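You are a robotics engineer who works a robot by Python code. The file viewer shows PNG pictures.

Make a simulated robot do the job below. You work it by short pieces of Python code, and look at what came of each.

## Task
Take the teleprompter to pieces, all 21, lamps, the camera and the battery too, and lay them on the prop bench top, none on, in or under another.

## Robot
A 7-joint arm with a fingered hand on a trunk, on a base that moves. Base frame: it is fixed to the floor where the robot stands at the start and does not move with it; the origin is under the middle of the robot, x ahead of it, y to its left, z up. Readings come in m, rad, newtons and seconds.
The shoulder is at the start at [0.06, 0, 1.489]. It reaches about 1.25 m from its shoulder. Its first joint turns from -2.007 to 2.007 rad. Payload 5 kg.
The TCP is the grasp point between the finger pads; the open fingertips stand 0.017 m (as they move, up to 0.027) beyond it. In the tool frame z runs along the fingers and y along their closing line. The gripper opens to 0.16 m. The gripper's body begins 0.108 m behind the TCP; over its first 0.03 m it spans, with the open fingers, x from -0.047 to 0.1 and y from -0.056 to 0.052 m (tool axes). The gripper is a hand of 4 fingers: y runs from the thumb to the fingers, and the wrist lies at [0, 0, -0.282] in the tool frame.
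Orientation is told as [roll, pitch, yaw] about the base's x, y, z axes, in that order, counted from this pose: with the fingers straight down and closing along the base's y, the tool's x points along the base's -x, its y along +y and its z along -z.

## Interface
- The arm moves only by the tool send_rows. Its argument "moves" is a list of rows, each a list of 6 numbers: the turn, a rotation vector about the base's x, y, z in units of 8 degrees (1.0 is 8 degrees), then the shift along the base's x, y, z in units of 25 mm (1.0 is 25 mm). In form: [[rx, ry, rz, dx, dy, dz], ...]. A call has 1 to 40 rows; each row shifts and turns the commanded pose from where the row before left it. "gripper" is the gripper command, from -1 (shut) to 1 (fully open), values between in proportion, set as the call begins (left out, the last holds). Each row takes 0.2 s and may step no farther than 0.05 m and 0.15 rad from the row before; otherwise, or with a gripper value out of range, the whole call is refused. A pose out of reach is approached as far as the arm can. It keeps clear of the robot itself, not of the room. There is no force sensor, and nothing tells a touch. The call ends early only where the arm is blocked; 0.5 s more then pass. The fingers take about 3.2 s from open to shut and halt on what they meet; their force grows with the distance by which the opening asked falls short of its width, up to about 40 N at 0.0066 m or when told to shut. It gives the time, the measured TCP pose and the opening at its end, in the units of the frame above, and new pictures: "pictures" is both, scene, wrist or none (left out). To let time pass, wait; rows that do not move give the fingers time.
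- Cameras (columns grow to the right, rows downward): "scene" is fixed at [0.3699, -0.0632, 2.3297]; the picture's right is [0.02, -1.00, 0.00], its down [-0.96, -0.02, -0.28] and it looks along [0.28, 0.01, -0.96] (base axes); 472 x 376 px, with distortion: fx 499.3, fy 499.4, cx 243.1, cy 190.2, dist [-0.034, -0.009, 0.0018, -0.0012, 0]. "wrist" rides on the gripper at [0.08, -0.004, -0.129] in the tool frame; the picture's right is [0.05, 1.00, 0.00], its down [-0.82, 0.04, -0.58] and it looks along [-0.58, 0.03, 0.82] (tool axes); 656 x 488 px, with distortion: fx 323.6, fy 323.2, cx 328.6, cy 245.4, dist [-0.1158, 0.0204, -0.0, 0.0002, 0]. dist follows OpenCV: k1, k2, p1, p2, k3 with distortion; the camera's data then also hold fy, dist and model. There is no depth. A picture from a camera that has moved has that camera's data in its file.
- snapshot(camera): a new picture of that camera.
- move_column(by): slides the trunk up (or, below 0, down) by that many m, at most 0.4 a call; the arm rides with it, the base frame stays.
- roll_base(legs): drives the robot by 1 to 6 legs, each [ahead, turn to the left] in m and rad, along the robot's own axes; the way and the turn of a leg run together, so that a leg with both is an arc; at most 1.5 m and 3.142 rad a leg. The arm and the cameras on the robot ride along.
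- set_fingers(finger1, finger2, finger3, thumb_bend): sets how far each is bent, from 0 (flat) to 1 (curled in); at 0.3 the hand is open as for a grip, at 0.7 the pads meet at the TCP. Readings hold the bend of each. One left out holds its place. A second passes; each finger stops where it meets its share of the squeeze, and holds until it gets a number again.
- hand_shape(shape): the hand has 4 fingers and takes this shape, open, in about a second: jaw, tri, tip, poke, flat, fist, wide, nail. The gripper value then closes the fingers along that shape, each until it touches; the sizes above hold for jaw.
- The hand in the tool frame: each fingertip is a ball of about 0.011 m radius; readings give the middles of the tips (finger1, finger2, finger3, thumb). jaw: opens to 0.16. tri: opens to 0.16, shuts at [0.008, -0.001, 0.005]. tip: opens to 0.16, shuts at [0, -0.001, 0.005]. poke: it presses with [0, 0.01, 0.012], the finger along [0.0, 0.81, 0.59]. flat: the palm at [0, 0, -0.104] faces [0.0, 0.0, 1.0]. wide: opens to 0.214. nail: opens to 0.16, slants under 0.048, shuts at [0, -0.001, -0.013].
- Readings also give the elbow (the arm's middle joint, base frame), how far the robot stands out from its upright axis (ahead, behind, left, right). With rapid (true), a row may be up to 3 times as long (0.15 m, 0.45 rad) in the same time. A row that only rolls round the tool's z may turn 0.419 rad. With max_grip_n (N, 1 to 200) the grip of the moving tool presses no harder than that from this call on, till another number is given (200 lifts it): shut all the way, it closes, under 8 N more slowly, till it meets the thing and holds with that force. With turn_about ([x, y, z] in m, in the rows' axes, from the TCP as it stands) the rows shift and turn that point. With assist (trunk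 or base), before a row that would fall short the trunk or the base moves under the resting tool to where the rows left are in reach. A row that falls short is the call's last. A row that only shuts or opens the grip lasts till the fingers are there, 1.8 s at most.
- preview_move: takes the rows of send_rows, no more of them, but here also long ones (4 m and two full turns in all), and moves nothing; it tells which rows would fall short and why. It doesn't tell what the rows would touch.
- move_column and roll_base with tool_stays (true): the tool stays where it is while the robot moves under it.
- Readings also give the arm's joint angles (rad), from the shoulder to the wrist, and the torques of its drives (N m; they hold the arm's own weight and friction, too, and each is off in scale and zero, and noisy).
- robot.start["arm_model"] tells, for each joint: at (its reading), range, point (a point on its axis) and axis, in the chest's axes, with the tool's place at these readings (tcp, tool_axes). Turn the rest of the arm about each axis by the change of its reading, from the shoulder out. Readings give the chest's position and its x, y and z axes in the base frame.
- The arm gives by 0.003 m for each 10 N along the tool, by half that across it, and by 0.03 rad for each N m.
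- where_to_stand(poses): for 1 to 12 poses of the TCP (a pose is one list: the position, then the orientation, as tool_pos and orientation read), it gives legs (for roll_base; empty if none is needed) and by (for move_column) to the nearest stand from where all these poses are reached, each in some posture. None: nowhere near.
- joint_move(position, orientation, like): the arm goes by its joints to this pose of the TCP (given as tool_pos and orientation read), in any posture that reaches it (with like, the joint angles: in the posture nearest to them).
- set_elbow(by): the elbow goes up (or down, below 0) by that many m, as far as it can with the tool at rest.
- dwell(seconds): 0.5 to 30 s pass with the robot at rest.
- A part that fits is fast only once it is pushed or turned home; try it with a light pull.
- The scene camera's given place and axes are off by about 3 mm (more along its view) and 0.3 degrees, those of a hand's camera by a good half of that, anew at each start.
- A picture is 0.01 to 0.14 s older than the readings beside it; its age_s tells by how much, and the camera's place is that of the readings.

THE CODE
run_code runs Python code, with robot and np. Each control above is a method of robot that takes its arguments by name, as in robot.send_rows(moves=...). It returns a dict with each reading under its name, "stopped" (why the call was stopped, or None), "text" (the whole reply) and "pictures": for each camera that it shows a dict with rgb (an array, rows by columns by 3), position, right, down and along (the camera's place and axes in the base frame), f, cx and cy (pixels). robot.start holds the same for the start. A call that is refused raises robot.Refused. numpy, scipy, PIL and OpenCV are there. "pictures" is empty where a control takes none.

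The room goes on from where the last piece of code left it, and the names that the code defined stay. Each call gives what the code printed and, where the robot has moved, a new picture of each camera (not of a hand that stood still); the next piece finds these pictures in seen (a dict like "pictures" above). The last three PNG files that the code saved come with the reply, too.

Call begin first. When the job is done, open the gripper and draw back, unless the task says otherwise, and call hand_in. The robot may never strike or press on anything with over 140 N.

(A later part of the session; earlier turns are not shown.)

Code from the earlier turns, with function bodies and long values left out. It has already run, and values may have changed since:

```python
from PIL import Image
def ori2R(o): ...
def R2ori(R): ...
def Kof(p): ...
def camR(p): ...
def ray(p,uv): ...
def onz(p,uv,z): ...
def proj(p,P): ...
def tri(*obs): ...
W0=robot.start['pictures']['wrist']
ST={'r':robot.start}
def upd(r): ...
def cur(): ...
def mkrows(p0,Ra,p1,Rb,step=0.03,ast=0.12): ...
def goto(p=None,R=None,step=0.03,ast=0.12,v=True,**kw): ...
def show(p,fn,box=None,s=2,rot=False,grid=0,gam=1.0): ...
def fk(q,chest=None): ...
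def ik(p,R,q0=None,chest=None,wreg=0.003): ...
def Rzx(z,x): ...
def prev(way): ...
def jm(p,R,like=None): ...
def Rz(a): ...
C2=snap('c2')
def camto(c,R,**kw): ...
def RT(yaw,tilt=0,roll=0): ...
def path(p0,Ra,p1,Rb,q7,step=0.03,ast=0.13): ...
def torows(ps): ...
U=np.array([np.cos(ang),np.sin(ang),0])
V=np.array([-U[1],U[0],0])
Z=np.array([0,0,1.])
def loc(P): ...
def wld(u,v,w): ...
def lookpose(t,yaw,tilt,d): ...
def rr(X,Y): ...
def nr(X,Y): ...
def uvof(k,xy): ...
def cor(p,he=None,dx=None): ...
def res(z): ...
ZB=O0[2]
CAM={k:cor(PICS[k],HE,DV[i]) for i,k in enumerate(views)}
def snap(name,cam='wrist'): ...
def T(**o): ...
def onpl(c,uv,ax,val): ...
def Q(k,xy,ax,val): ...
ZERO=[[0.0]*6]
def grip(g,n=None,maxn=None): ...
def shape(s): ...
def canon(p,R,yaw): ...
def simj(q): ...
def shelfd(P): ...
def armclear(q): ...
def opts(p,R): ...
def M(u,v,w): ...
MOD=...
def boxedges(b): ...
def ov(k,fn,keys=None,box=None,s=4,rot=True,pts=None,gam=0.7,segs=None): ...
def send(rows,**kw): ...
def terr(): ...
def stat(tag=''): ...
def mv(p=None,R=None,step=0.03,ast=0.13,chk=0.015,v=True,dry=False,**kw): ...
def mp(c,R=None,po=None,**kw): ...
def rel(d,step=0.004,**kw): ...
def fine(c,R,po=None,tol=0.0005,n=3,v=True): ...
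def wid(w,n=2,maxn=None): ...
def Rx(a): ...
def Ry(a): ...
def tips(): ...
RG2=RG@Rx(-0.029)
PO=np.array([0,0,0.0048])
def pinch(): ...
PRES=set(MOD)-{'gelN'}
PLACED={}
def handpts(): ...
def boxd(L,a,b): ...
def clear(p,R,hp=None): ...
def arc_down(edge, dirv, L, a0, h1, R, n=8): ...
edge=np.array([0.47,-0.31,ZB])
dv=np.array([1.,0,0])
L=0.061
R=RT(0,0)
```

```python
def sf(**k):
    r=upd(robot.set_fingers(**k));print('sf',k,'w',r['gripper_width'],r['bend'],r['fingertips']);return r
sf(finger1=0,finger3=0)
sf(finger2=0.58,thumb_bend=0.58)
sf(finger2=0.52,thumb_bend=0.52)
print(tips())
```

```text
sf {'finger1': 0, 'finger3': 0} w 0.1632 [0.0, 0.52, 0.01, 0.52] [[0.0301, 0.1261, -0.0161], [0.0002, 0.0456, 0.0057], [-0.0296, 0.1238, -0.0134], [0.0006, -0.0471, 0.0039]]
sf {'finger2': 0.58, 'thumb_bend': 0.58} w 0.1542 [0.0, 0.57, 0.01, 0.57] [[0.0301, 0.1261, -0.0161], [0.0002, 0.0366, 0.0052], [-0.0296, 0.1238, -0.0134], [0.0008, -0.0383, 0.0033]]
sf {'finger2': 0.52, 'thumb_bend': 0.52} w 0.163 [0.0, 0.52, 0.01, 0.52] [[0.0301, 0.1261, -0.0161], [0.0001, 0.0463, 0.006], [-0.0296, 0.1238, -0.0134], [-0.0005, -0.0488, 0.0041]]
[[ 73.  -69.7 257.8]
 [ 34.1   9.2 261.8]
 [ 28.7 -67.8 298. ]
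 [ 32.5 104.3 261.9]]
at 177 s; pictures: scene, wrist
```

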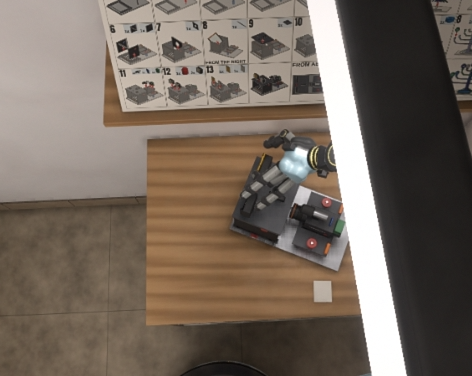

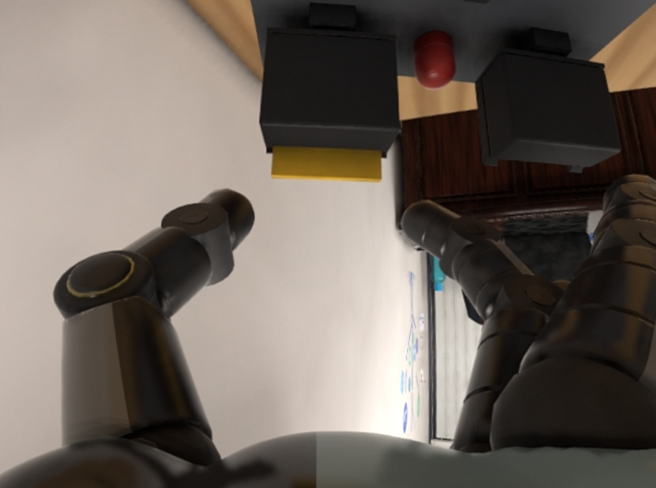

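```python
def dw(s=1.0): return upd(robot.dwell(seconds=s))
mp(M(33,58,237.5),RG2,chk=None,step=0.004)
for i in range(3): dw(0.7);stat()
print(tips())
snap('g1');ov('g1','b.png',['gelF','lampF'],box=(150,60,500,300),s=3.4,pts=[M(*t) for t in tips()[[1,3]]])
```

```text
pinch [ 0.8337 -0.1073  1.0164] loc [ 31.   56.3 235.9] err [-1.6 -1.5 -1.6] [ 0.001  0.001 -0.003] w 0.1631 q [ 0.98  1.32  1.29  1.32 -0.49  1.01 -2.82] t 178.9
 pinch [ 0.8335 -0.1077  1.0163] loc [ 31.5  56.3 235.8] err [-1.2 -1.6 -1.7] [ 0.001  0.002 -0.003] w 0.1631 q [ 0.98  1.32  1.29  1.32 -0.49  1.01 -2.82] t 179.6
 pinch [ 0.8335 -0.1077  1.0163] loc [ 31.5  56.3 235.8] err [-1.2 -1.6 -1.7] [ 0.001  0.002 -0.003] w 0.1631 q [ 0.98  1.32  1.29  1.32 -0.49  1.01 -2.82] t 180.3
 pinch [ 0.8335 -0.1077  1.0163] loc [ 31.5  56.3 235.8] err [-1.2 -1.6 -1.7] [ 0.001  0.002 -0.003] w 0.1631 q [ 0.98  1.32  1.29  1.32 -0.49  1.01 -2.82] t 181.0
[[ 70.  -69.1 231.7]
 [ 31.8  10.1 235.8]
 [ 25.9 -66.8 272.1]
 [ 31.1 105.2 235.7]]
at 181 s; pictures: scene, wrist, b.png
```

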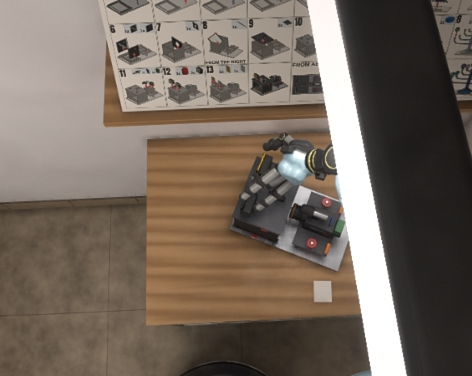

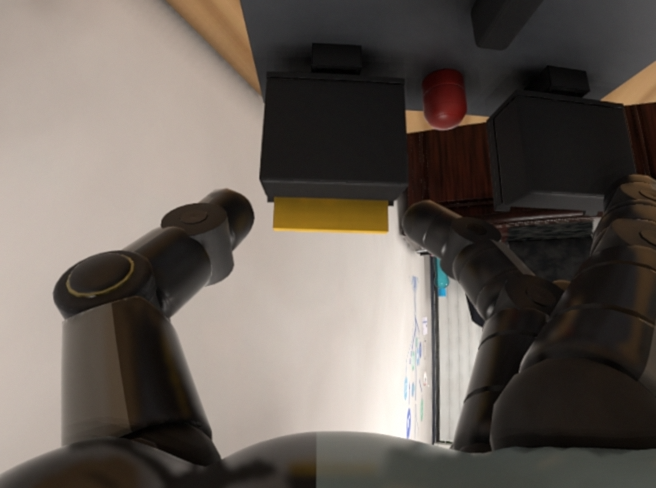

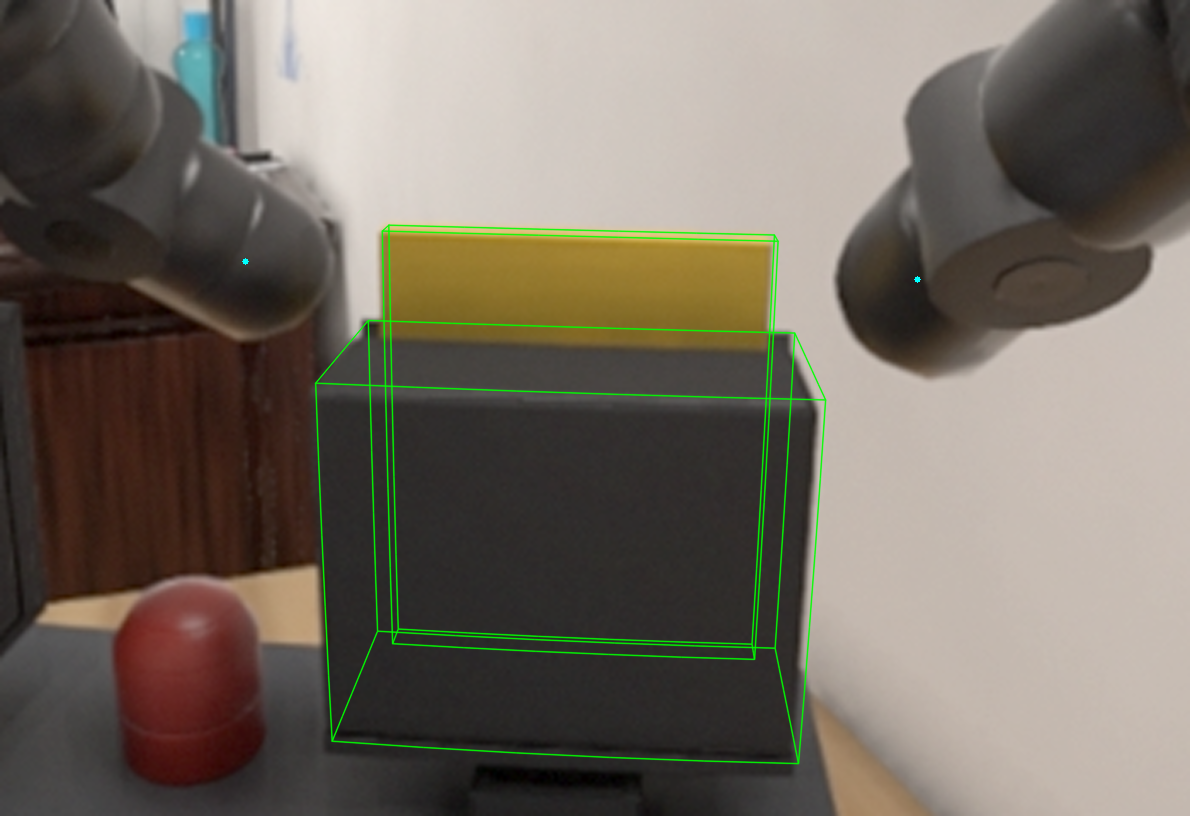

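```python
rel(U*0.0012+V*0.0005+Z*0.0013);print(tips())
sf(finger2=0.7,thumb_bend=0.7);dw(1);print(tips(),ST['r']['bend'])
r=rel(Z*0.012,step=0.002);print(tips())
snap('g3');ov('g3','a.png',['gelF','lampF'],box=(200,40,460,260),s=3)
```

```text
pinch [ 0.8358 -0.11    1.0175] loc [ 32.8  59.2 237. ] err [-1.1  0.9 -1.8] [ 0.001  0.002 -0.003] w 0.1631 q [ 0.98  1.32  1.29  1.32 -0.49  1.01 -2.82] t 181.5
[[ 71.4 -66.2 232.9]
 [ 33.2  13.1 237. ]
 [ 27.3 -63.8 273.3]
 [ 32.4 108.2 236.9]]
sf {'finger2': 0.7, 'thumb_bend': 0.7} w 0.1503 [0.0, 0.55, 0.01, 0.62] [[0.0301, 0.1261, -0.0161], [-0.0003, 0.0401, 0.0106], [-0.0296, 0.1238, -0.0134], [0.0006, -0.0349, 0.0067]]
[[ 71.3 -64.8 233.7]
 [ 29.6  20.6 235. ]
 [ 27.1 -62.5 274. ]
 [ 31.5  94.6 236. ]] [0.0, 0.55, 0.01, 0.63]
 pinch [ 0.8327 -0.1078  1.0267] loc [ 31.8  55.5 246.2] err [ 0.   0.9 -2. ] [ 0.002 -0.002 -0.004] w 0.149 q [ 0.98  1.31  1.29  1.32 -0.48  1.02 -2.82] t 185.5
[[ 72.4 -66.2 244.7]
 [ 31.1  20.7 245.8]
 [ 28.2 -63.9 284.9]
 [ 32.5  93.1 246.5]]
at 185 s; pictures: scene, wrist, a.png
```

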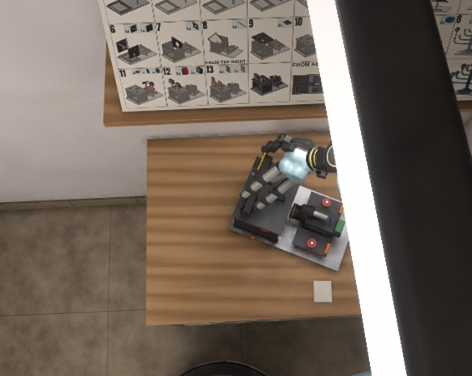

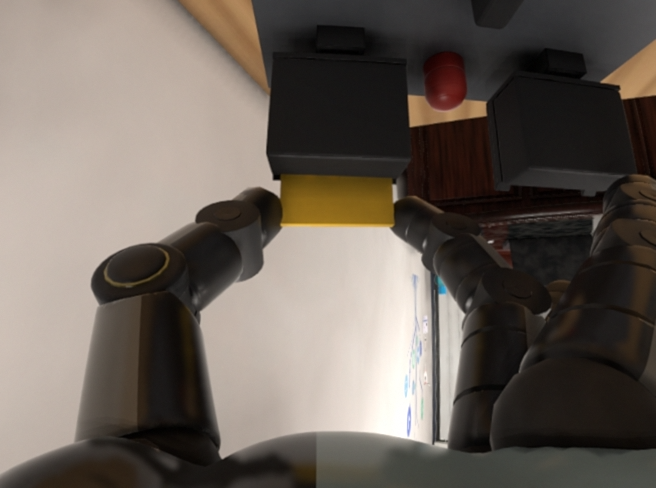

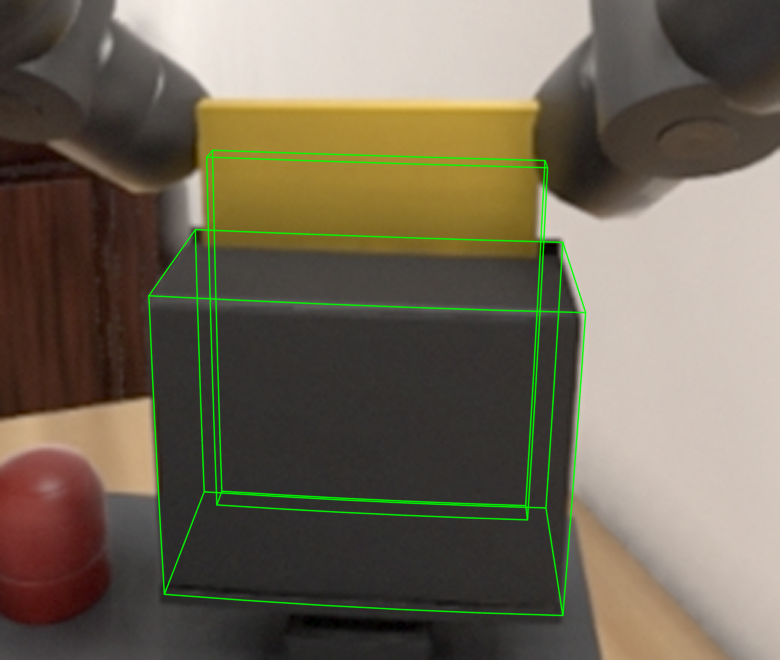

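```python
rel(Z*0.052,step=0.004);print(ST['r']['fingertips']);snap('g3');show('g3','a.png',rot=True,s=1.5)
```

```text
pinch [ 0.8306 -0.1059  1.0792] loc [ 30.8  52.8 298.7] err [-1.5 -0.2 -2. ] [ 0.001  0.001 -0.003] w 0.1406 q [ 0.98  1.25  1.32  1.31 -0.45  1.07 -2.79] t 188.6
[[0.0301, 0.1261, -0.0161], [0.0003, 0.0336, 0.0094], [-0.0296, 0.1238, -0.0134], [0.0001, -0.0255, 0.0062]]
at 189 s; pictures: scene, wrist, a.png
```

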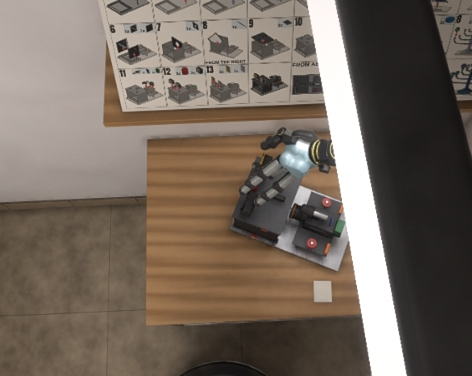

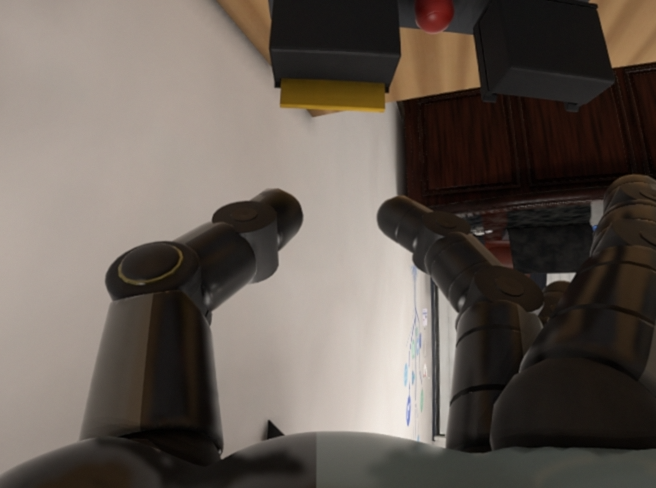

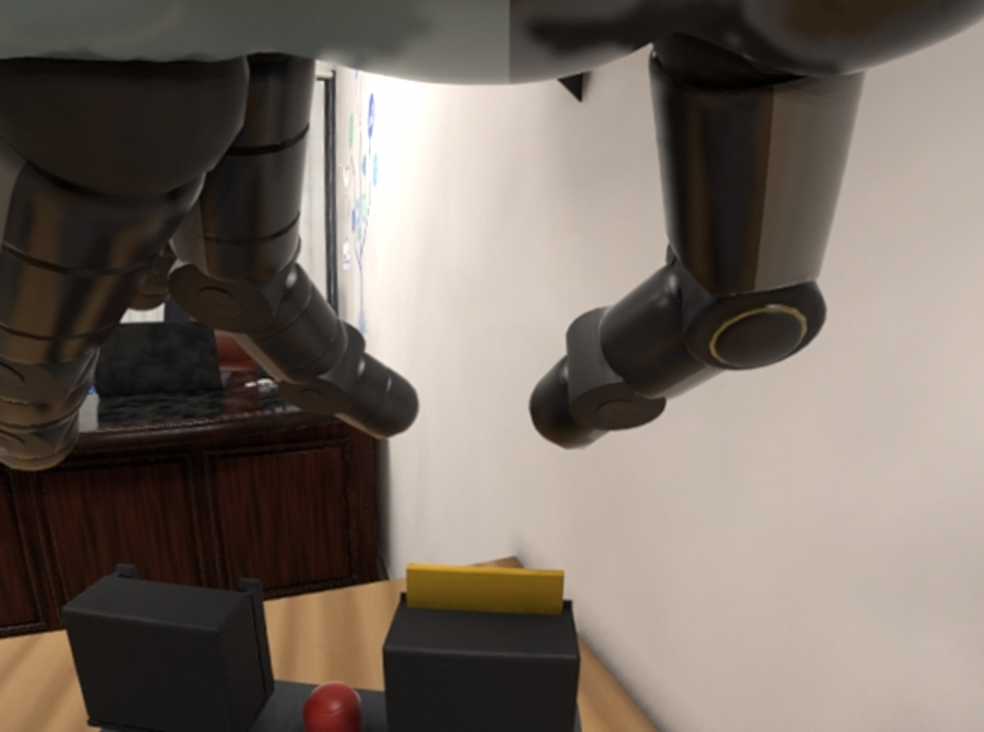

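```python
shape('tip');r=wid(0.076,3);print(r['fingertips'])
mp(M(44,-58.5,290),RG2,step=0.015)
PRES.discard('lampN')
for w in(207,212,216): print(w,clear(M(44,-58.5,w)-RG2@PO,RG2))
mp(M(44,-58.5,240),RG2,step=0.01,chk=0.003)
mp(M(44,-58.5,212),RG2,step=0.005,chk=0.001);print(tips())
snap('g1');ov('g1','b.png',['lampN','lampF'],box=(100,100,520,380),s=3.4,pts=[M(*t) for t in tips()[[1,3]]])
```

```text
[[0.0301, 0.1248, -0.0147], [0.0004, 0.0484, 0.007], [-0.0296, 0.1238, -0.0134], [0.0007, -0.0518, 0.0042]]
 pinch [ 0.7244 -0.078   1.0673] loc [ 42.3 -56.3 286.8] err [-1.6  1.9 -2.2] [ 0.004 -0.    -0.007] w 0.077 q [ 1.19  1.19  1.36  1.7  -0.47  0.88 -2.72] t 192.7
207 {'tp': np.float64(-0.000405085614220738), 'placed': np.float64(0.25665197146020174), 'shelf': np.float64(0.16284408802948036), 'wall': np.float64(0.21386986671479863), 'rwall': np.float64(0.42163987400552044), 'bench': np.float64(0.1915726540840446)}
212 {'tp': np.float64(-0.00037686607741958117), 'placed': np.float64(0.2609554941041647), 'shelf': np.float64(0.15846042826675003), 'wall': np.float64(0.21386986671479863), 'rwall': np.float64(0.42163987400552044), 'bench': np.float64(0.19657265408404462)}
216 {'tp': np.float64(0.0004510869731716334), 'placed': np.float64(0.2644144327311751), 'shelf': np.float64(0.15497269330346367), 'wall': np.float64(0.21386986671479863), 'rwall': np.float64(0.42163987400552044), 'bench': np.float64(0.20057265408404462)}
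 pinch [ 0.7216 -0.0774  1.0159] loc [ 42.7 -59.2 235.4] err [-1.1 -1.  -3.6] [ 0.002 -0.    -0.005] w 0.077 q [ 1.18  1.24  1.31  1.72 -0.51  0.83 -2.74] t 194.3
Traceback (most recent call last):
  File "code45", line 7, in <module>
    mp(M(44,-58.5,212),RG2,step=0.005,chk=0.001);print(tips())
    ~~^^^^^^^^^^^^^^^^^^^^^^^^^^^^^^^^^^^^^^^^^^
  File "code33", line 38, in mp
    return mv(np.array(c)-R@(PO if po is None else po),R,**kw)
  File "code33", line 25, in mv
    elif chk is not None and min(m.values())<chk: raise Exception('clearance %s'%m)
                                                  ^^^^^^^^^^^^^^^^^^^^^^^^^^^^^^^^^
Exception: clearance {'tp': -0.0, 'placed': 0.261, 'shelf': 0.138, 'wall': 0.214, 'rwall': 0.422, 'bench': 0.197}
at 194 s; pictures: scene, wrist
```

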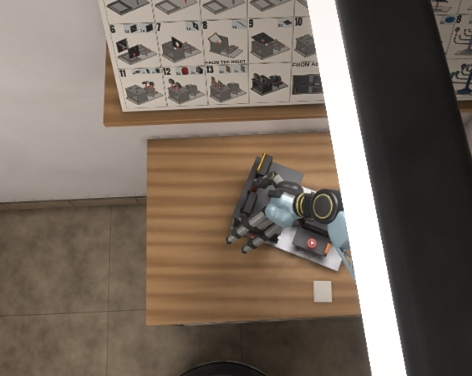

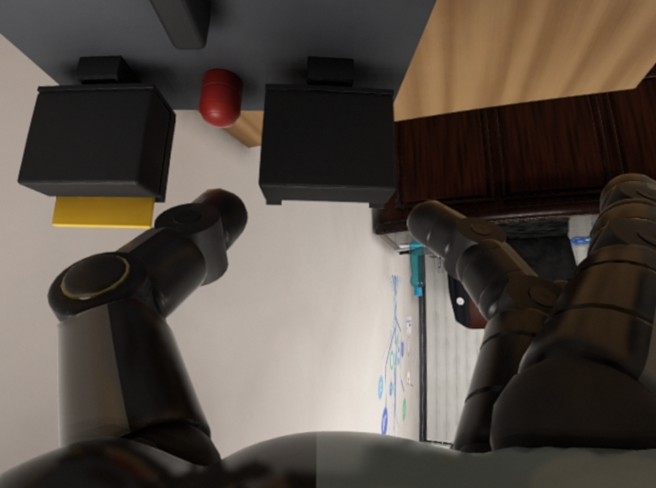

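```python
g=snap('g1')
def toolpt(c,uv,x):
    o,d=ray(c,uv);o=(o-c['tp'])@c['tR'];d=d@c['tR'];return o+d*(x-o[0])/d[0]
for nm,uv in dict(tmid=(93,280),tdist=(183,217),fdist=(478,229),fmid=(530,293)).items(): print(nm,toolpt(g,uv,0.0125))
print(ST['r']['fingertips'])
g2=CAM['h_tip10']
for nm,uv in dict(tmid=(130+38,100+163),tdist=(130+143,100+115),fdist=(130+265,100+122),fmid=(130+333,100+180)).items(): print(nm,toolpt(g2,uv,0.0125))
show(g,'a.png',box=(20,150,340,470),s=3,grid=20)
```

```text
tmid [ 0.0125 -0.0728 -0.0602]
tdist [ 0.0125 -0.0582 -0.0216]
fdist [ 0.0125  0.0602 -0.021 ]
fmid [ 0.0125  0.0633 -0.0586]
[[0.0301, 0.1248, -0.0147], [0.0004, 0.0484, 0.007], [-0.0296, 0.1238, -0.0134], [0.0007, -0.0518, 0.0042]]
tmid [ 0.0125 -0.0518 -0.0484]
tdist [ 0.0125 -0.0221 -0.015 ]
fdist [ 0.0125  0.0274 -0.0161]
fmid [ 0.0125  0.0443 -0.0507]
at 194 s; pictures: a.png
```

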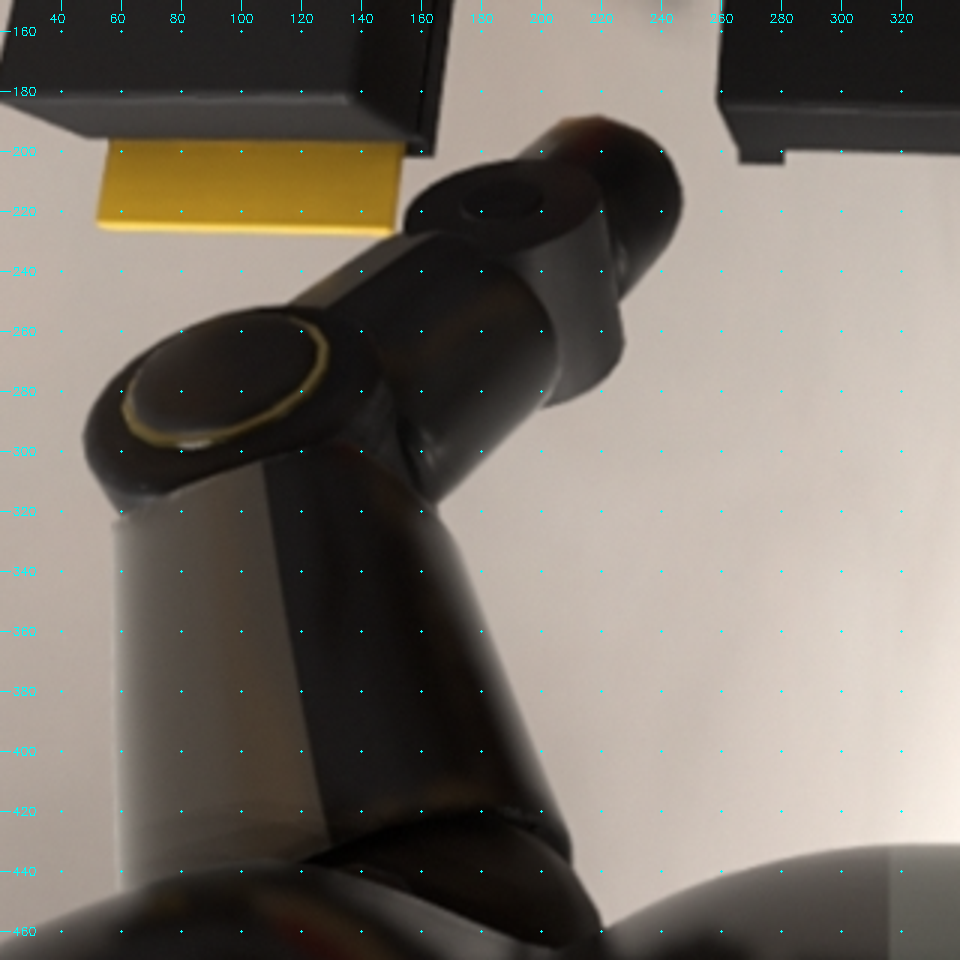

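```python
def handpts(f=None):
    f=np.array(ST['r']['fingertips'] if f is None else f);out=[]
    for i,t in enumerate(f):
        y=abs(t[1])
        if i==3:
            d=t+[0,np.interp(y,[.0105,.052,.093],[-.0125,-.0064,0]),np.interp(y,[.0105,.052],[-.021,-.025])]
            m=t+[0,np.interp(y,[.0105,.052,.093],[-.0415,-.021,0.002]),np.interp(y,[.0105,.052],[-.049,-.058])];b=np.array([0,-0.03,-0.11]);rs=[.013,.015,.017,.02]
        else:
            d=t+[0,np.interp(y,[.0075,.048,.09,.124],[.0195,.012,0,-.017]),np.interp(y,[.0075,.048,.124],[-.022,-.027,-.022])]
            m=t+[0,np.interp(y,[.0075,.048,.09,.124],[.037,.015,-.01,-.045]),np.interp(y,[.0075,.048,.124],[-.056,-.065,-.05])];b=np.array([t[0],0.035,-0.11]);rs=[.0105,.013,.015,.018]
        ch=[np.r_[a,r_] for a,r_ in zip([t,d,m,b],rs)]
        for a,c in zip(ch[:-1],ch[1:]): out+=[a,(2*a+c)/3,(a+2*c)/3]
    out+=[(0.085,0,-0.135,0.025),(0.05,0,-0.14,0.03),(0,0,-0.14,0.058),(0,0,-0.21,0.045),(0,0,-0.282,0.062)]
    return np.array(out)
print(clear(M(44,-58.5,212)-RG2@PO,RG2))
def settle(c,R,po=None,n=2,tol=0.0009):
    for i in range(n):
        d=np.array(c)-R@(PO if po is None else po)-cur()[0]
        if np.linalg.norm(d)<tol:break
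        assert np.linalg.norm(d)<0.008
        send([list(map(float,np.r_[0,0,0,0.7*d/0.025]))])
    stat('settled')
mp(M(44,-58.5,212),RG2,step=0.005,chk=0.001);settle(M(44,-58.5,212),RG2);print(tips())
snap('g1')
r=grip(-1,8,20);stat('closed');print(tips(),r['joint torques'])
r=rel(Z*0.008,step=0.002);print(tips(),r['joint torques'])
snap('g2')
Image.fromarray(np.vstack([ov(k,None,['lampN','roof'],box=(130,60,530,280),s=3) for k in('g1','g2')])).save('a.png')
```

```text
{'tp': np.float64(0.011617827306966384), 'placed': np.float64(0.2609554941041647), 'shelf': np.float64(0.15846042826675003), 'wall': np.float64(0.22433624747383873), 'rwall': np.float64(0.42163987400552044), 'bench': np.float64(0.19657265408404462)}
 pinch [ 0.7251 -0.0783  0.9882] loc [ 42.3 -55.6 207.7] err [-1.5  2.6 -3.3] [ 0.002 -0.    -0.005] w 0.077 q [ 1.17  1.27  1.28  1.71 -0.53  0.81 -2.76] t 195.9
settled pinch [ 0.7212 -0.0784  0.9924] loc [ 43.8 -59.2 211.9] err [-0.7  0.2 -0.3] [ 0.002 -0.    -0.005] w 0.077 q [ 1.17  1.27  1.29  1.72 -0.53  0.81 -2.75] t 197.1
[[  81.  -183.8  207.7]
 [  43.4 -107.9  212. ]
 [  37.8 -182.7  249. ]
 [  44.    -7.7  211.9]]
closed pinch [ 0.721  -0.0777  0.9927] loc [ 43.2 -59.7 212.2] err [-1.2  0.1 -0.8] [ 0.001  0.001 -0.002] w 0.0556 q [ 1.17  1.27  1.29  1.72 -0.53  0.81 -2.75] t 199.5
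[[  67.7 -155.1  193.4]
 [  42.9  -98.1  212. ]
 [  25.7 -162.4  237.1]
 [  43.5  -18.4  212.3]] [4.26, -38.43, 16.1, -9.39, 0.88, -0.57, -0.08]
 pinch [ 0.7208 -0.0779  1.001 ] loc [ 43.4 -59.8 220.5] err [-1.  -0.  -0.5] [ 0.002 -0.001 -0.005] w 0.0556 q [ 1.18  1.26  1.29  1.72 -0.52  0.81 -2.75] t 200.8
[[  66.8 -153.9  202.5]
 [  43.   -98.2  220.3]
 [  25.6 -162.6  245.2]
 [  43.8  -18.6  220.7]] [4.68, -38.54, 17.4, -6.41, 1.17, -0.31, -0.37]
at 201 s; pictures: scene, wrist, a.png
```

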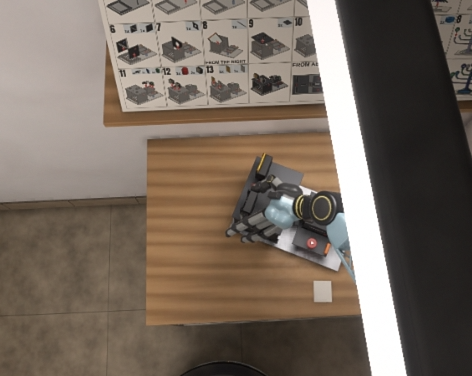

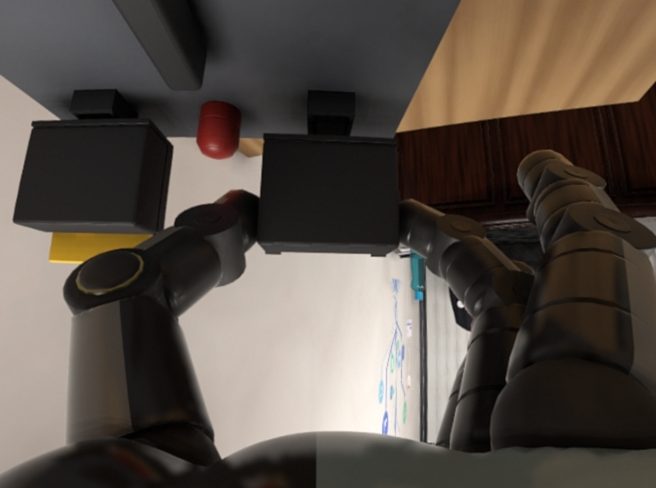

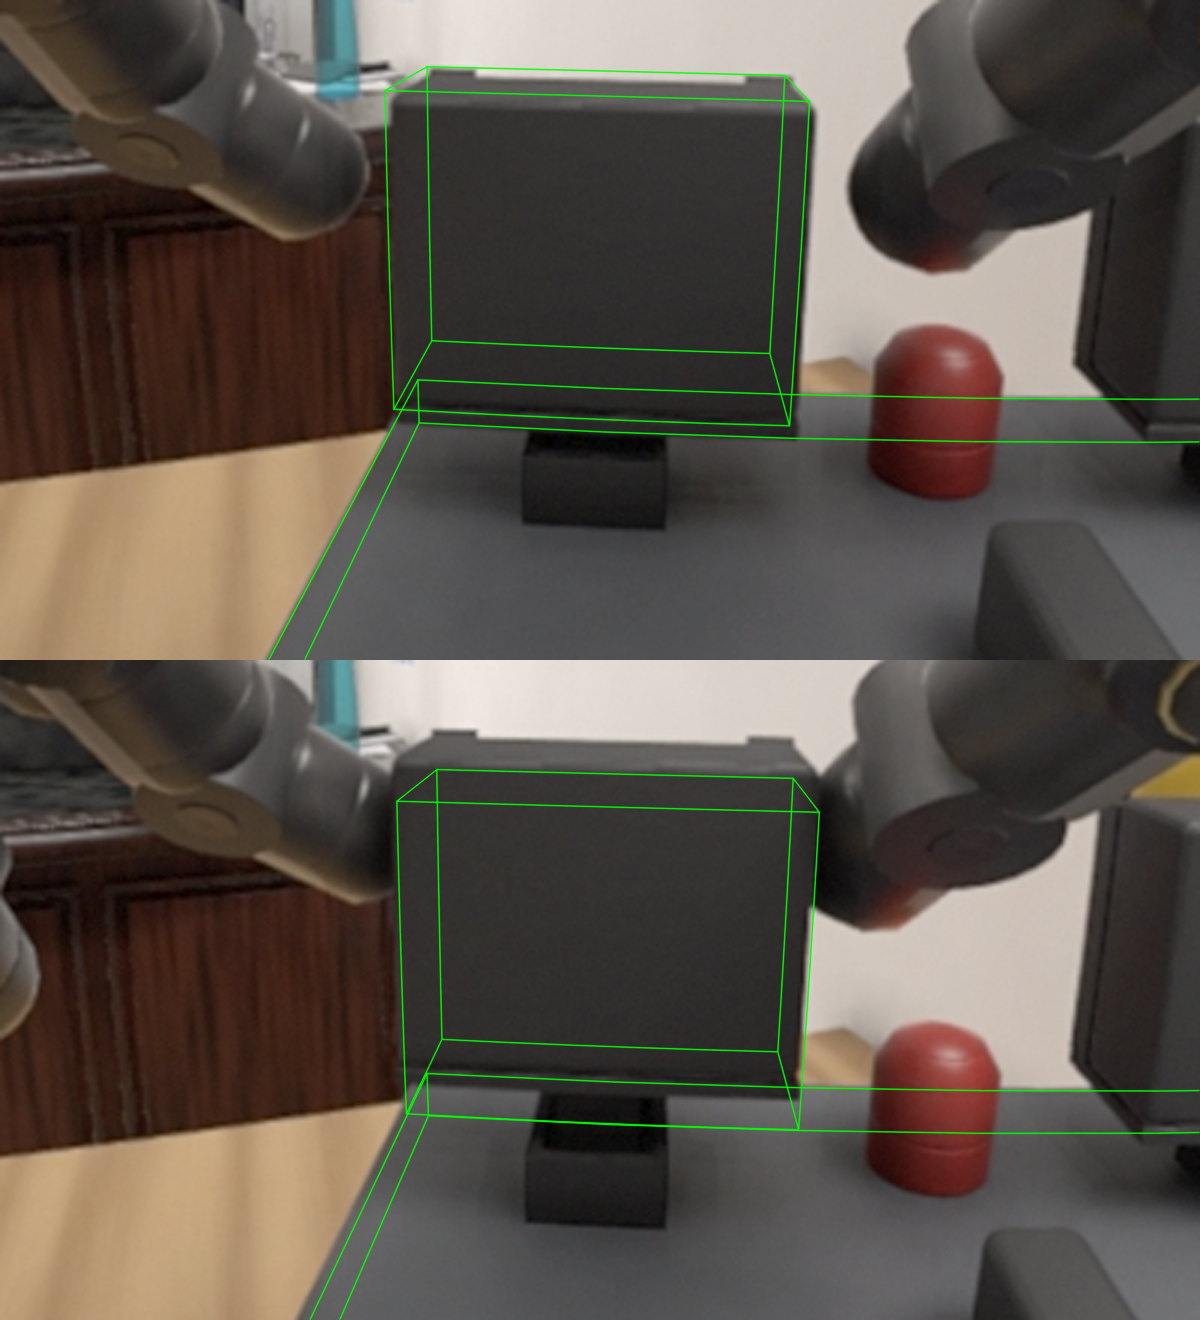

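```python
rel(Z*0.02,step=0.004);rel(Z*0.05,step=0.01);snap('g3')
mp(M(90,-170,300),step=0.02)
mp([0.55,-0.42,1.03],RT(0.3,0.3),step=0.025,ast=0.08)
R=RT(0,0)
mp([0.525,-0.66,0.90],R,step=0.025,ast=0.08)
mp([0.525,-0.66,ZB+0.055],R,step=0.015)
snap('g4');show('g3','a.png',rot=True,s=1.5);print(ST['r']['elbow'])
```

```text
pinch [ 0.7208 -0.0778  1.0185] loc [ 43.3 -59.8 238. ] err [-1.1 -0.1 -3. ] [ 0.002 -0.001 -0.005] w 0.0556 q [ 1.18  1.24  1.31  1.72 -0.51  0.83 -2.74] t 202.3
 pinch [ 0.7218 -0.0747  1.0689] loc [ 40.1 -60.  288.4] err [-4.3 -0.2 -2.6] [ 0.001  0.001 -0.002] w 0.0556 q [ 1.19  1.19  1.36  1.7  -0.48  0.88 -2.71] t 204.7
 pinch [ 0.602  -0.0816  1.0764] loc [  88.9 -169.6  295.9] err [-0.8  0.5 -3.9] [ 0.002  0.001 -0.005] w 0.0556 q [ 1.43  1.13  1.44  2.   -0.47  0.81 -2.7 ] t 206.5
 pinch [ 0.5508 -0.4181  1.0279] loc [421.7 -98.5 247.4] err [-2.   0.1 -1.8] [-0.002 -0.    -0.001] w 0.0556 q [ 1.49  0.74  0.99  1.87 -0.56  0.7  -2.16] t 209.8
Traceback (most recent call last):
  File "code48", line 6, in <module>
    mp([0.525,-0.66,0.90],R,step=0.025,ast=0.08)
    ~~^^^^^^^^^^^^^^^^^^^^^^^^^^^^^^^^^^^^^^^^^^
  File "code33", line 38, in mp
    return mv(np.array(c)-R@(PO if po is None else po),R,**kw)
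  File "code33", line 25, in mv
    elif chk is not None and min(m.values())<chk: raise Exception('clearance %s'%m)
                                                  ^^^^^^^^^^^^^^^^^^^^^^^^^^^^^^^^^
Exception: clearance {'tp': 0.144, 'placed': 0.201, 'shelf': 0.24, 'wall': 0.463, 'rwall': 0.011, 'bench': 0.107}
at 210 s; pictures: scene, wrist
```

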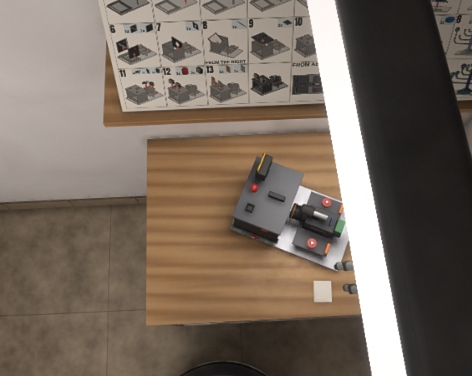

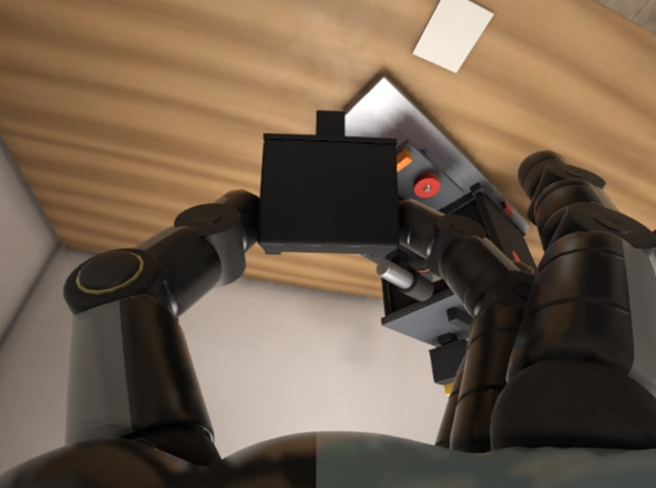

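```python
W=cor(W0)
x,e=tri((W,(247,285)),(CAM['v2'],rr(861,305)));print('tray end',x,e)
print('tray lip',[onz(W,uv,x[2]) for uv in[(224,140),(200,0)]])
print('bench',[onz(W,uv,ZB)[:2] for uv in[(222,118),(400,116),(656,124),(258,338),(470,337)]],[onz(cor(C2),uv,ZB)[:2] for uv in[(152,35),(640,48),(178,332),(470,326)]])
mp([0.525,-0.64,0.90],R,step=0.025,ast=0.08)
mp([0.525,-0.64,ZB+0.055],R,step=0.015)
snap('g4');print(ST['r']['elbow'])
```

```text
tray end [ 0.7199 -0.7667  0.9242] [0.001, 0.001]
tray lip [array([ 0.4515, -0.7738,  0.9242]), array([ 0.2843, -0.7849,  0.9242])]
bench [array([ 0.4575, -0.8181]), array([ 0.4404, -0.5036]), array([0.4046, 0.0069]), array([ 1.059 , -0.8004]), array([ 1.0312, -0.1915])] [array([0.9913, 0.2593]), array([ 1.0643, -0.802 ]), array([0.3972, 0.1682]), array([ 0.4341, -0.4122])]
 pinch [ 0.524  -0.6386  0.8983] loc [637.5 -45.6 117.8] err [-0.9 -1.4 -1.4] [ 0.004  0.004 -0.001] w 0.0554 q [ 1.26  1.05  0.65  1.31 -0.67  1.   -2.07] t 212.4
 pinch [ 0.5265 -0.6389  0.8334] loc [636.9 -43.2  52.9] err [-1.5  1.  -1.8] [0.004 0.004 0.001] w 0.0554 q [ 1.24  1.13  0.61  1.3  -0.7   0.93 -2.06] t 213.9
[0.1947, -0.4346, 1.3695]
at 214 s; pictures: scene, wrist
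```

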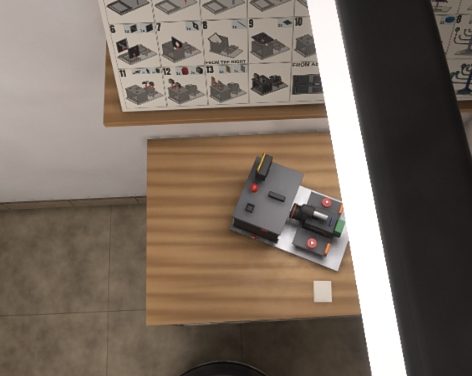

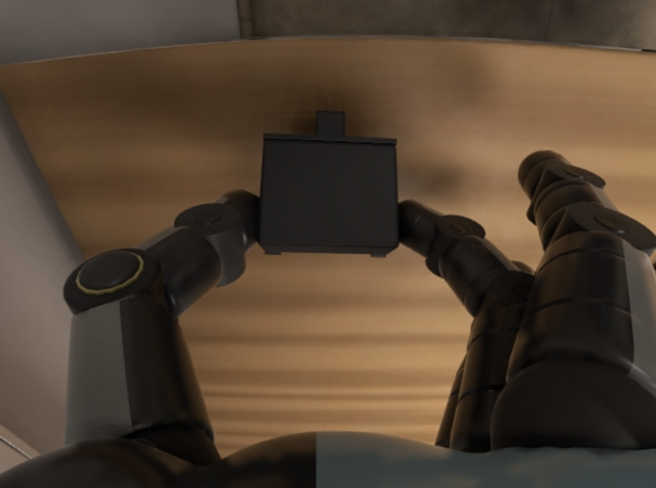

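```python
def lay_path(p0,dv,pts,R,step=0.004,**kw):
    ps=[ST['cmd']]
    for d,h in pts:
        c=np.array([p0[0],p0[1],ZB])+dv*d/1000+Z*h/1000
        ps+=path(ps[-1][0],ps[-1][1],c-R@PO,R,0,step)[0][1:]
    send(torows(ps)+ZERO,**kw);stat('laid')
LAMP=[(0,43),(7.7,34.5),(16.4,26.5),(22,17.5)]
lay_path([0.525,-0.64],np.array([1.,0,0]),LAMP[:1],R)
lay_path([0.525,-0.64],np.array([1.,0,0]),LAMP[1:],R,max_grip_n=10);print(tips())
snap('g5');show('g5','a.png',box=(150,40,500,300),s=3,gam=0.6)
```

```text
laid pinch [ 0.525  -0.6396  0.8203] loc [638.1 -44.3  39.8] err [-0.3 -0.1 -2.9] [0.005 0.002 0.001] w 0.0554 q [ 1.23  1.15  0.6   1.29 -0.7   0.91 -2.06] t 214.9
laid pinch [ 0.5496 -0.6399  0.7956] loc [629.7 -21.3  15.1] err [-1.9  2.5 -2.2] [0.002 0.003 0.001] w 0.0531 q [ 1.19  1.2   0.59  1.22 -0.7   0.92 -2.05] t 217.0
[[551.1 -82.1  16.6]
 [595.8 -34.3  14.3]
 [522.2 -29.5  18. ]
 [666.2  -7.3  15.9]]
at 217 s; pictures: scene, wrist, a.png
```

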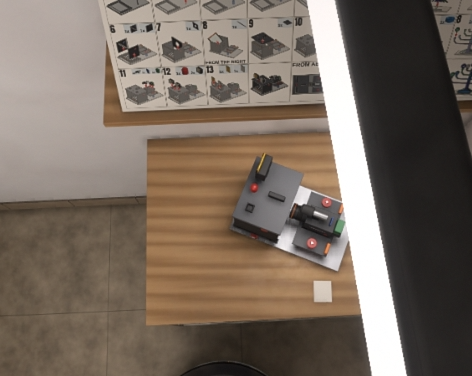

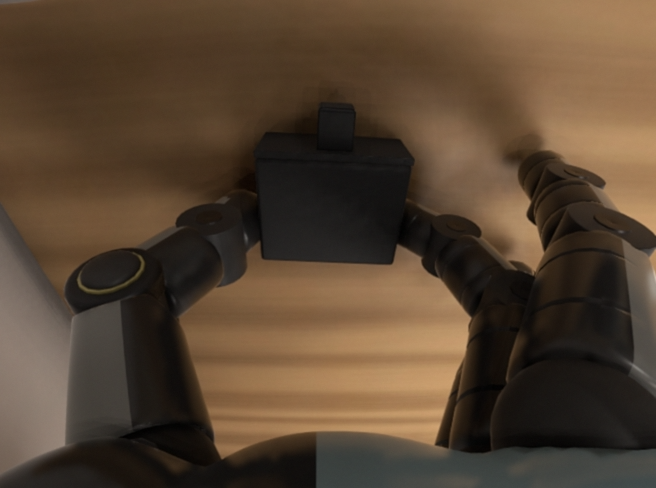

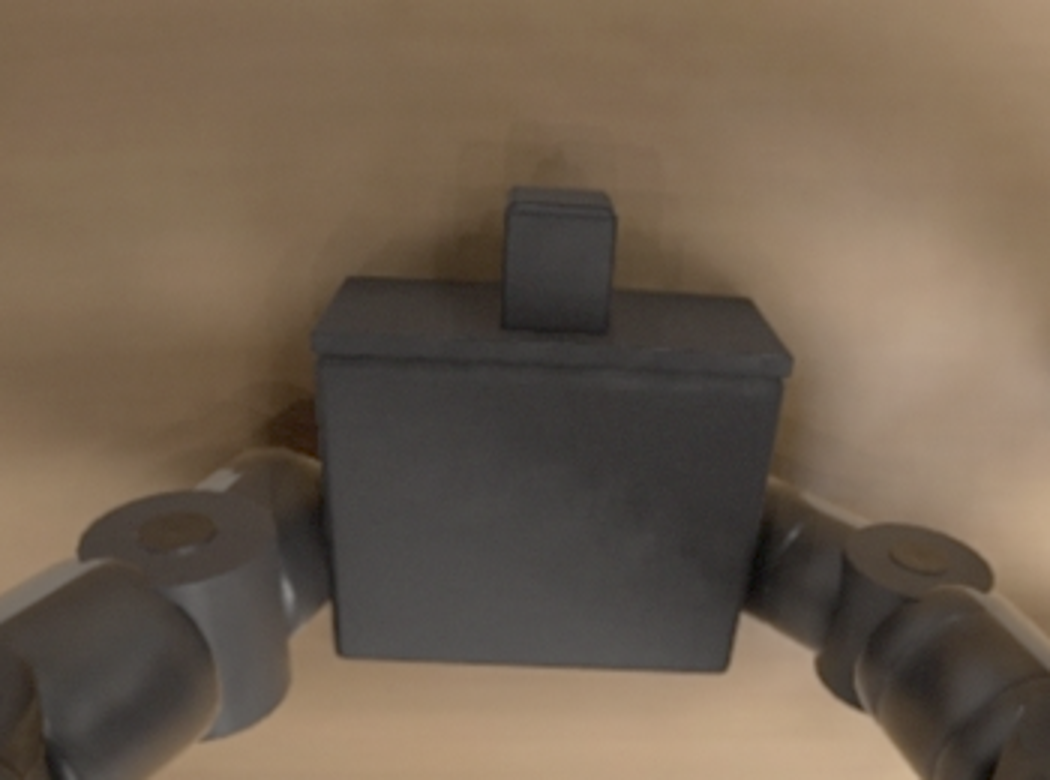

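```python
wid(0.078,4);rel(Z*0.07,step=0.012);snap('g6');show('g6','a.png',s=1.2)
PLACED['lampN']=(0.49,0.567,-0.672,-0.608,0.028)
wid(0.072,1)
mv([0.56,-0.42,1.06],RT(0.3,0.3))
mp(M(90,-60,300),RG2)
mp(M(33,58,262),RG2,step=0.015,chk=0.005)
PRES.discard('gelF')
mp(M(33,58,238.5),RG2,chk=0,step=0.004);settle(M(33,57.6,237.3),RG2,n=3,tol=0.0007)
print(tips())
snap('g1');ov('g1','b.png',['gelF','lampF'],box=(150,60,500,300),s=3.4,pts=[M(*t) for t in tips()[[1,3]]])
```

```text
pinch [ 0.5481 -0.6374  0.8646] loc [627.9 -23.5  84.1] err [-2.2  0.4 -3. ] [0.005 0.002 0.001] w 0.0766 q [ 1.21  1.11  0.63  1.25 -0.68  0.98 -2.06] t 220.7
 pinch [ 0.5665 -0.4176  1.0538] loc [415.8 -84.  273.3] err [-4.   4.  -1.4] [-0.002 -0.001 -0.   ] w 0.0717 q [ 1.47  0.73  1.    1.82 -0.54  0.75 -2.16] t 224.1
 pinch [ 0.707  -0.1208  1.0772] loc [ 88.5 -57.5 296.7] err [-1.5  2.2 -3.1] [-0.003 -0.002 -0.004] w 0.0717 q [ 1.25  1.19  1.37  1.69 -0.45  0.94 -2.77] t 226.8
 pinch [ 0.8379 -0.105   1.0386] loc [ 27.4  59.4 258.1] err [-5.5  1.1 -3.7] [ 0.004  0.002 -0.003] w 0.0717 q [ 0.98  1.3   1.3   1.32 -0.48  1.02 -2.81] t 229.7
 pinch [ 0.8347 -0.1074  1.0171] loc [ 30.8  57.3 236.6] err [-2.1 -1.1 -1.7] [ 0.004  0.002 -0.003] w 0.0717 q [ 0.98  1.32  1.29  1.33 -0.49  1.   -2.82] t 232.1
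settled pinch [ 0.8345 -0.109   1.0178] loc [ 32.3  57.7 237.3] err [-2.6 -1.5 -1.1] [ 0.004  0.002 -0.003] w 0.0717 q [ 0.98  1.32  1.29  1.33 -0.49  1.01 -2.82] t 232.8
[[ 68.6 -65.4 230.3]
 [ 32.4  11.8 236.8]
 [ 27.6 -67.7 274.6]
 [ 32.2 106.3 237.7]]
at 233 s; pictures: scene, wrist, a.png, b.png
```

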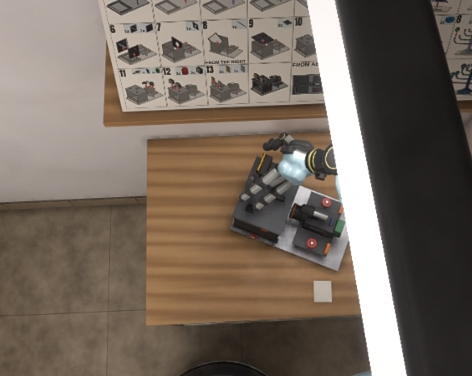

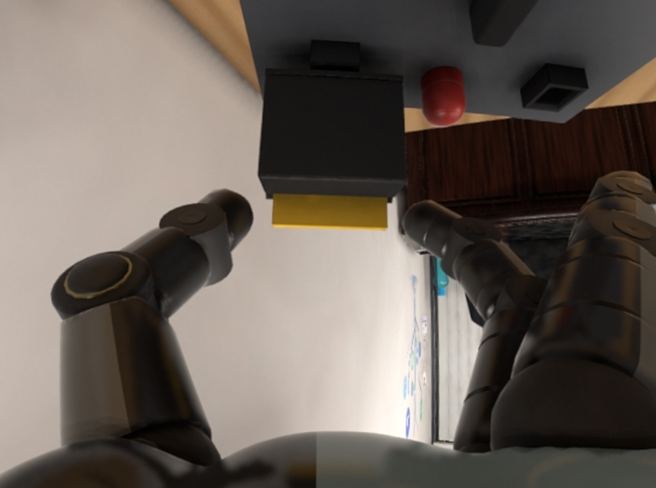

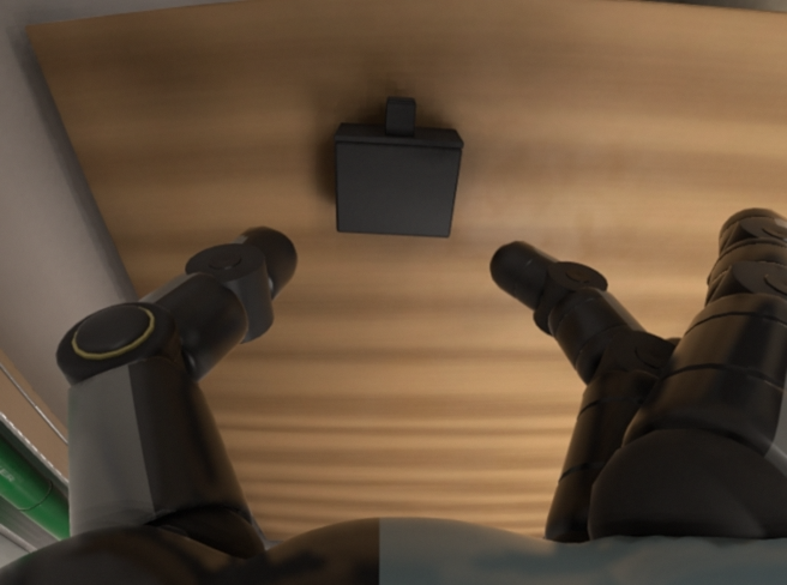

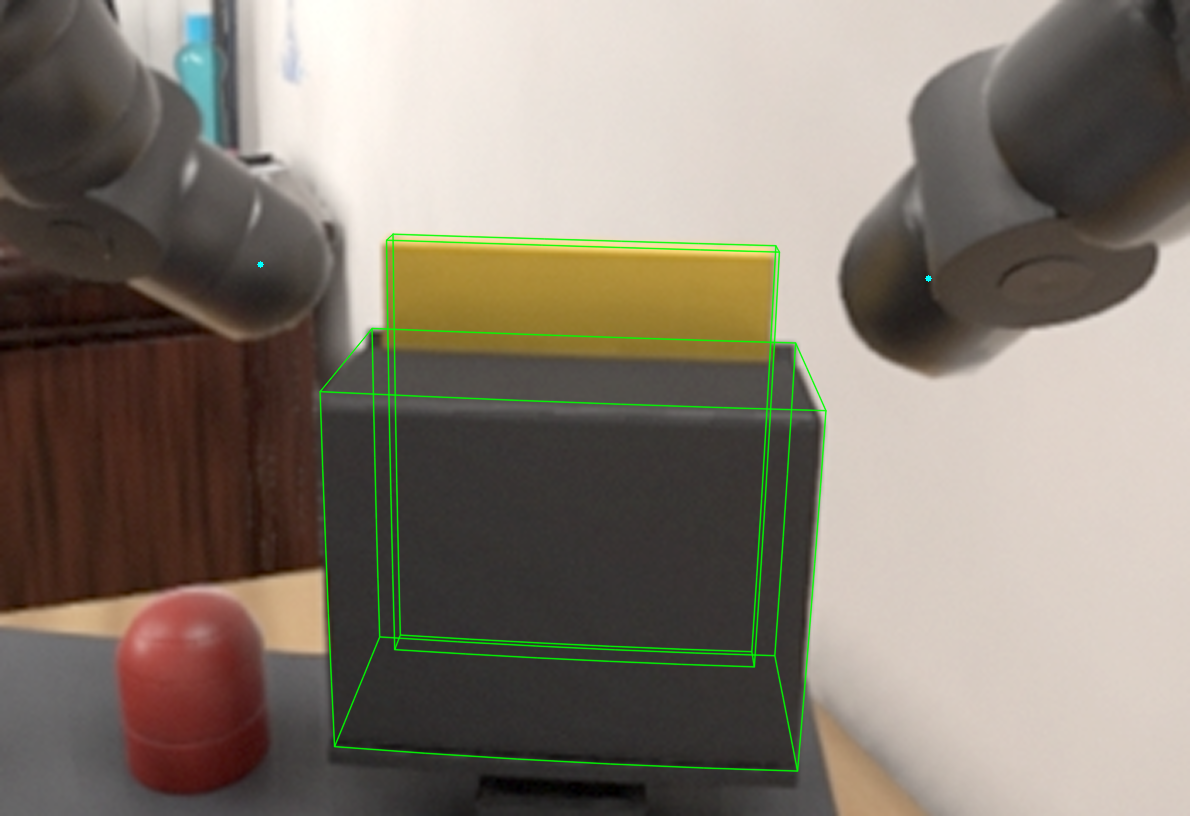

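```python
rel(U*0.0005,v=False)
r=grip(-1,8,10);stat('closed');print(tips())
for i in range(4):
    r=rel(Z*0.016,step=0.004)
    if r['gripper_width']<0.045: print('lost');break
print(tips());snap('g3');show('g3','a.png',rot=True,s=1.5)
```

```text
closed pinch [ 0.8344 -0.1089  1.0182] loc [ 32.3  57.5 237.7] err [-2.9 -0.6 -1.1] [ 0.003  0.002 -0.001] w 0.0499 q [ 0.98  1.32  1.28  1.32 -0.49  1.01 -2.83] t 236.0
[[ 56.6 -38.8 219.3]
 [ 32.2  22.7 237.5]
 [ 14.  -36.1 261.2]
 [ 32.3  95.1 237.9]]
 pinch [ 0.8353 -0.1101  1.0333] loc [ 33.1  58.8 252.8] err [-2.1  0.7 -2. ] [ 0.001  0.002 -0.003] w 0.0493 q [ 0.98  1.31  1.29  1.32 -0.48  1.02 -2.82] t 237.3
 pinch [ 0.835  -0.1107  1.0499] loc [ 33.8  58.7 269.4] err [-1.4  0.6 -1.4] [ 0.002  0.002 -0.004] w 0.0493 q [ 0.98  1.29  1.3   1.31 -0.47  1.04 -2.81] t 238.6
 pinch [ 0.8367 -0.1103  1.0665] loc [ 32.8  60.2 286. ] err [-2.4  2.1 -0.8] [ 0.002  0.002 -0.004] w 0.0493 q [ 0.98  1.27  1.31  1.31 -0.46  1.05 -2.8 ] t 239.9
 pinch [ 0.8352 -0.1096  1.0803] loc [ 32.7  58.5 299.8] err [-2.5  0.4 -3. ] [ 0.002  0.002 -0.004] w 0.0493 q [ 0.98  1.26  1.32  1.3  -0.45  1.07 -2.8 ] t 241.3
[[ 55.6 -35.6 281.2]
 [ 32.5  23.7 299.6]
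 [ 14.2 -35.1 323.4]
 [ 32.8  96.1 299.9]]
at 241 s; pictures: scene, wrist, a.png
```

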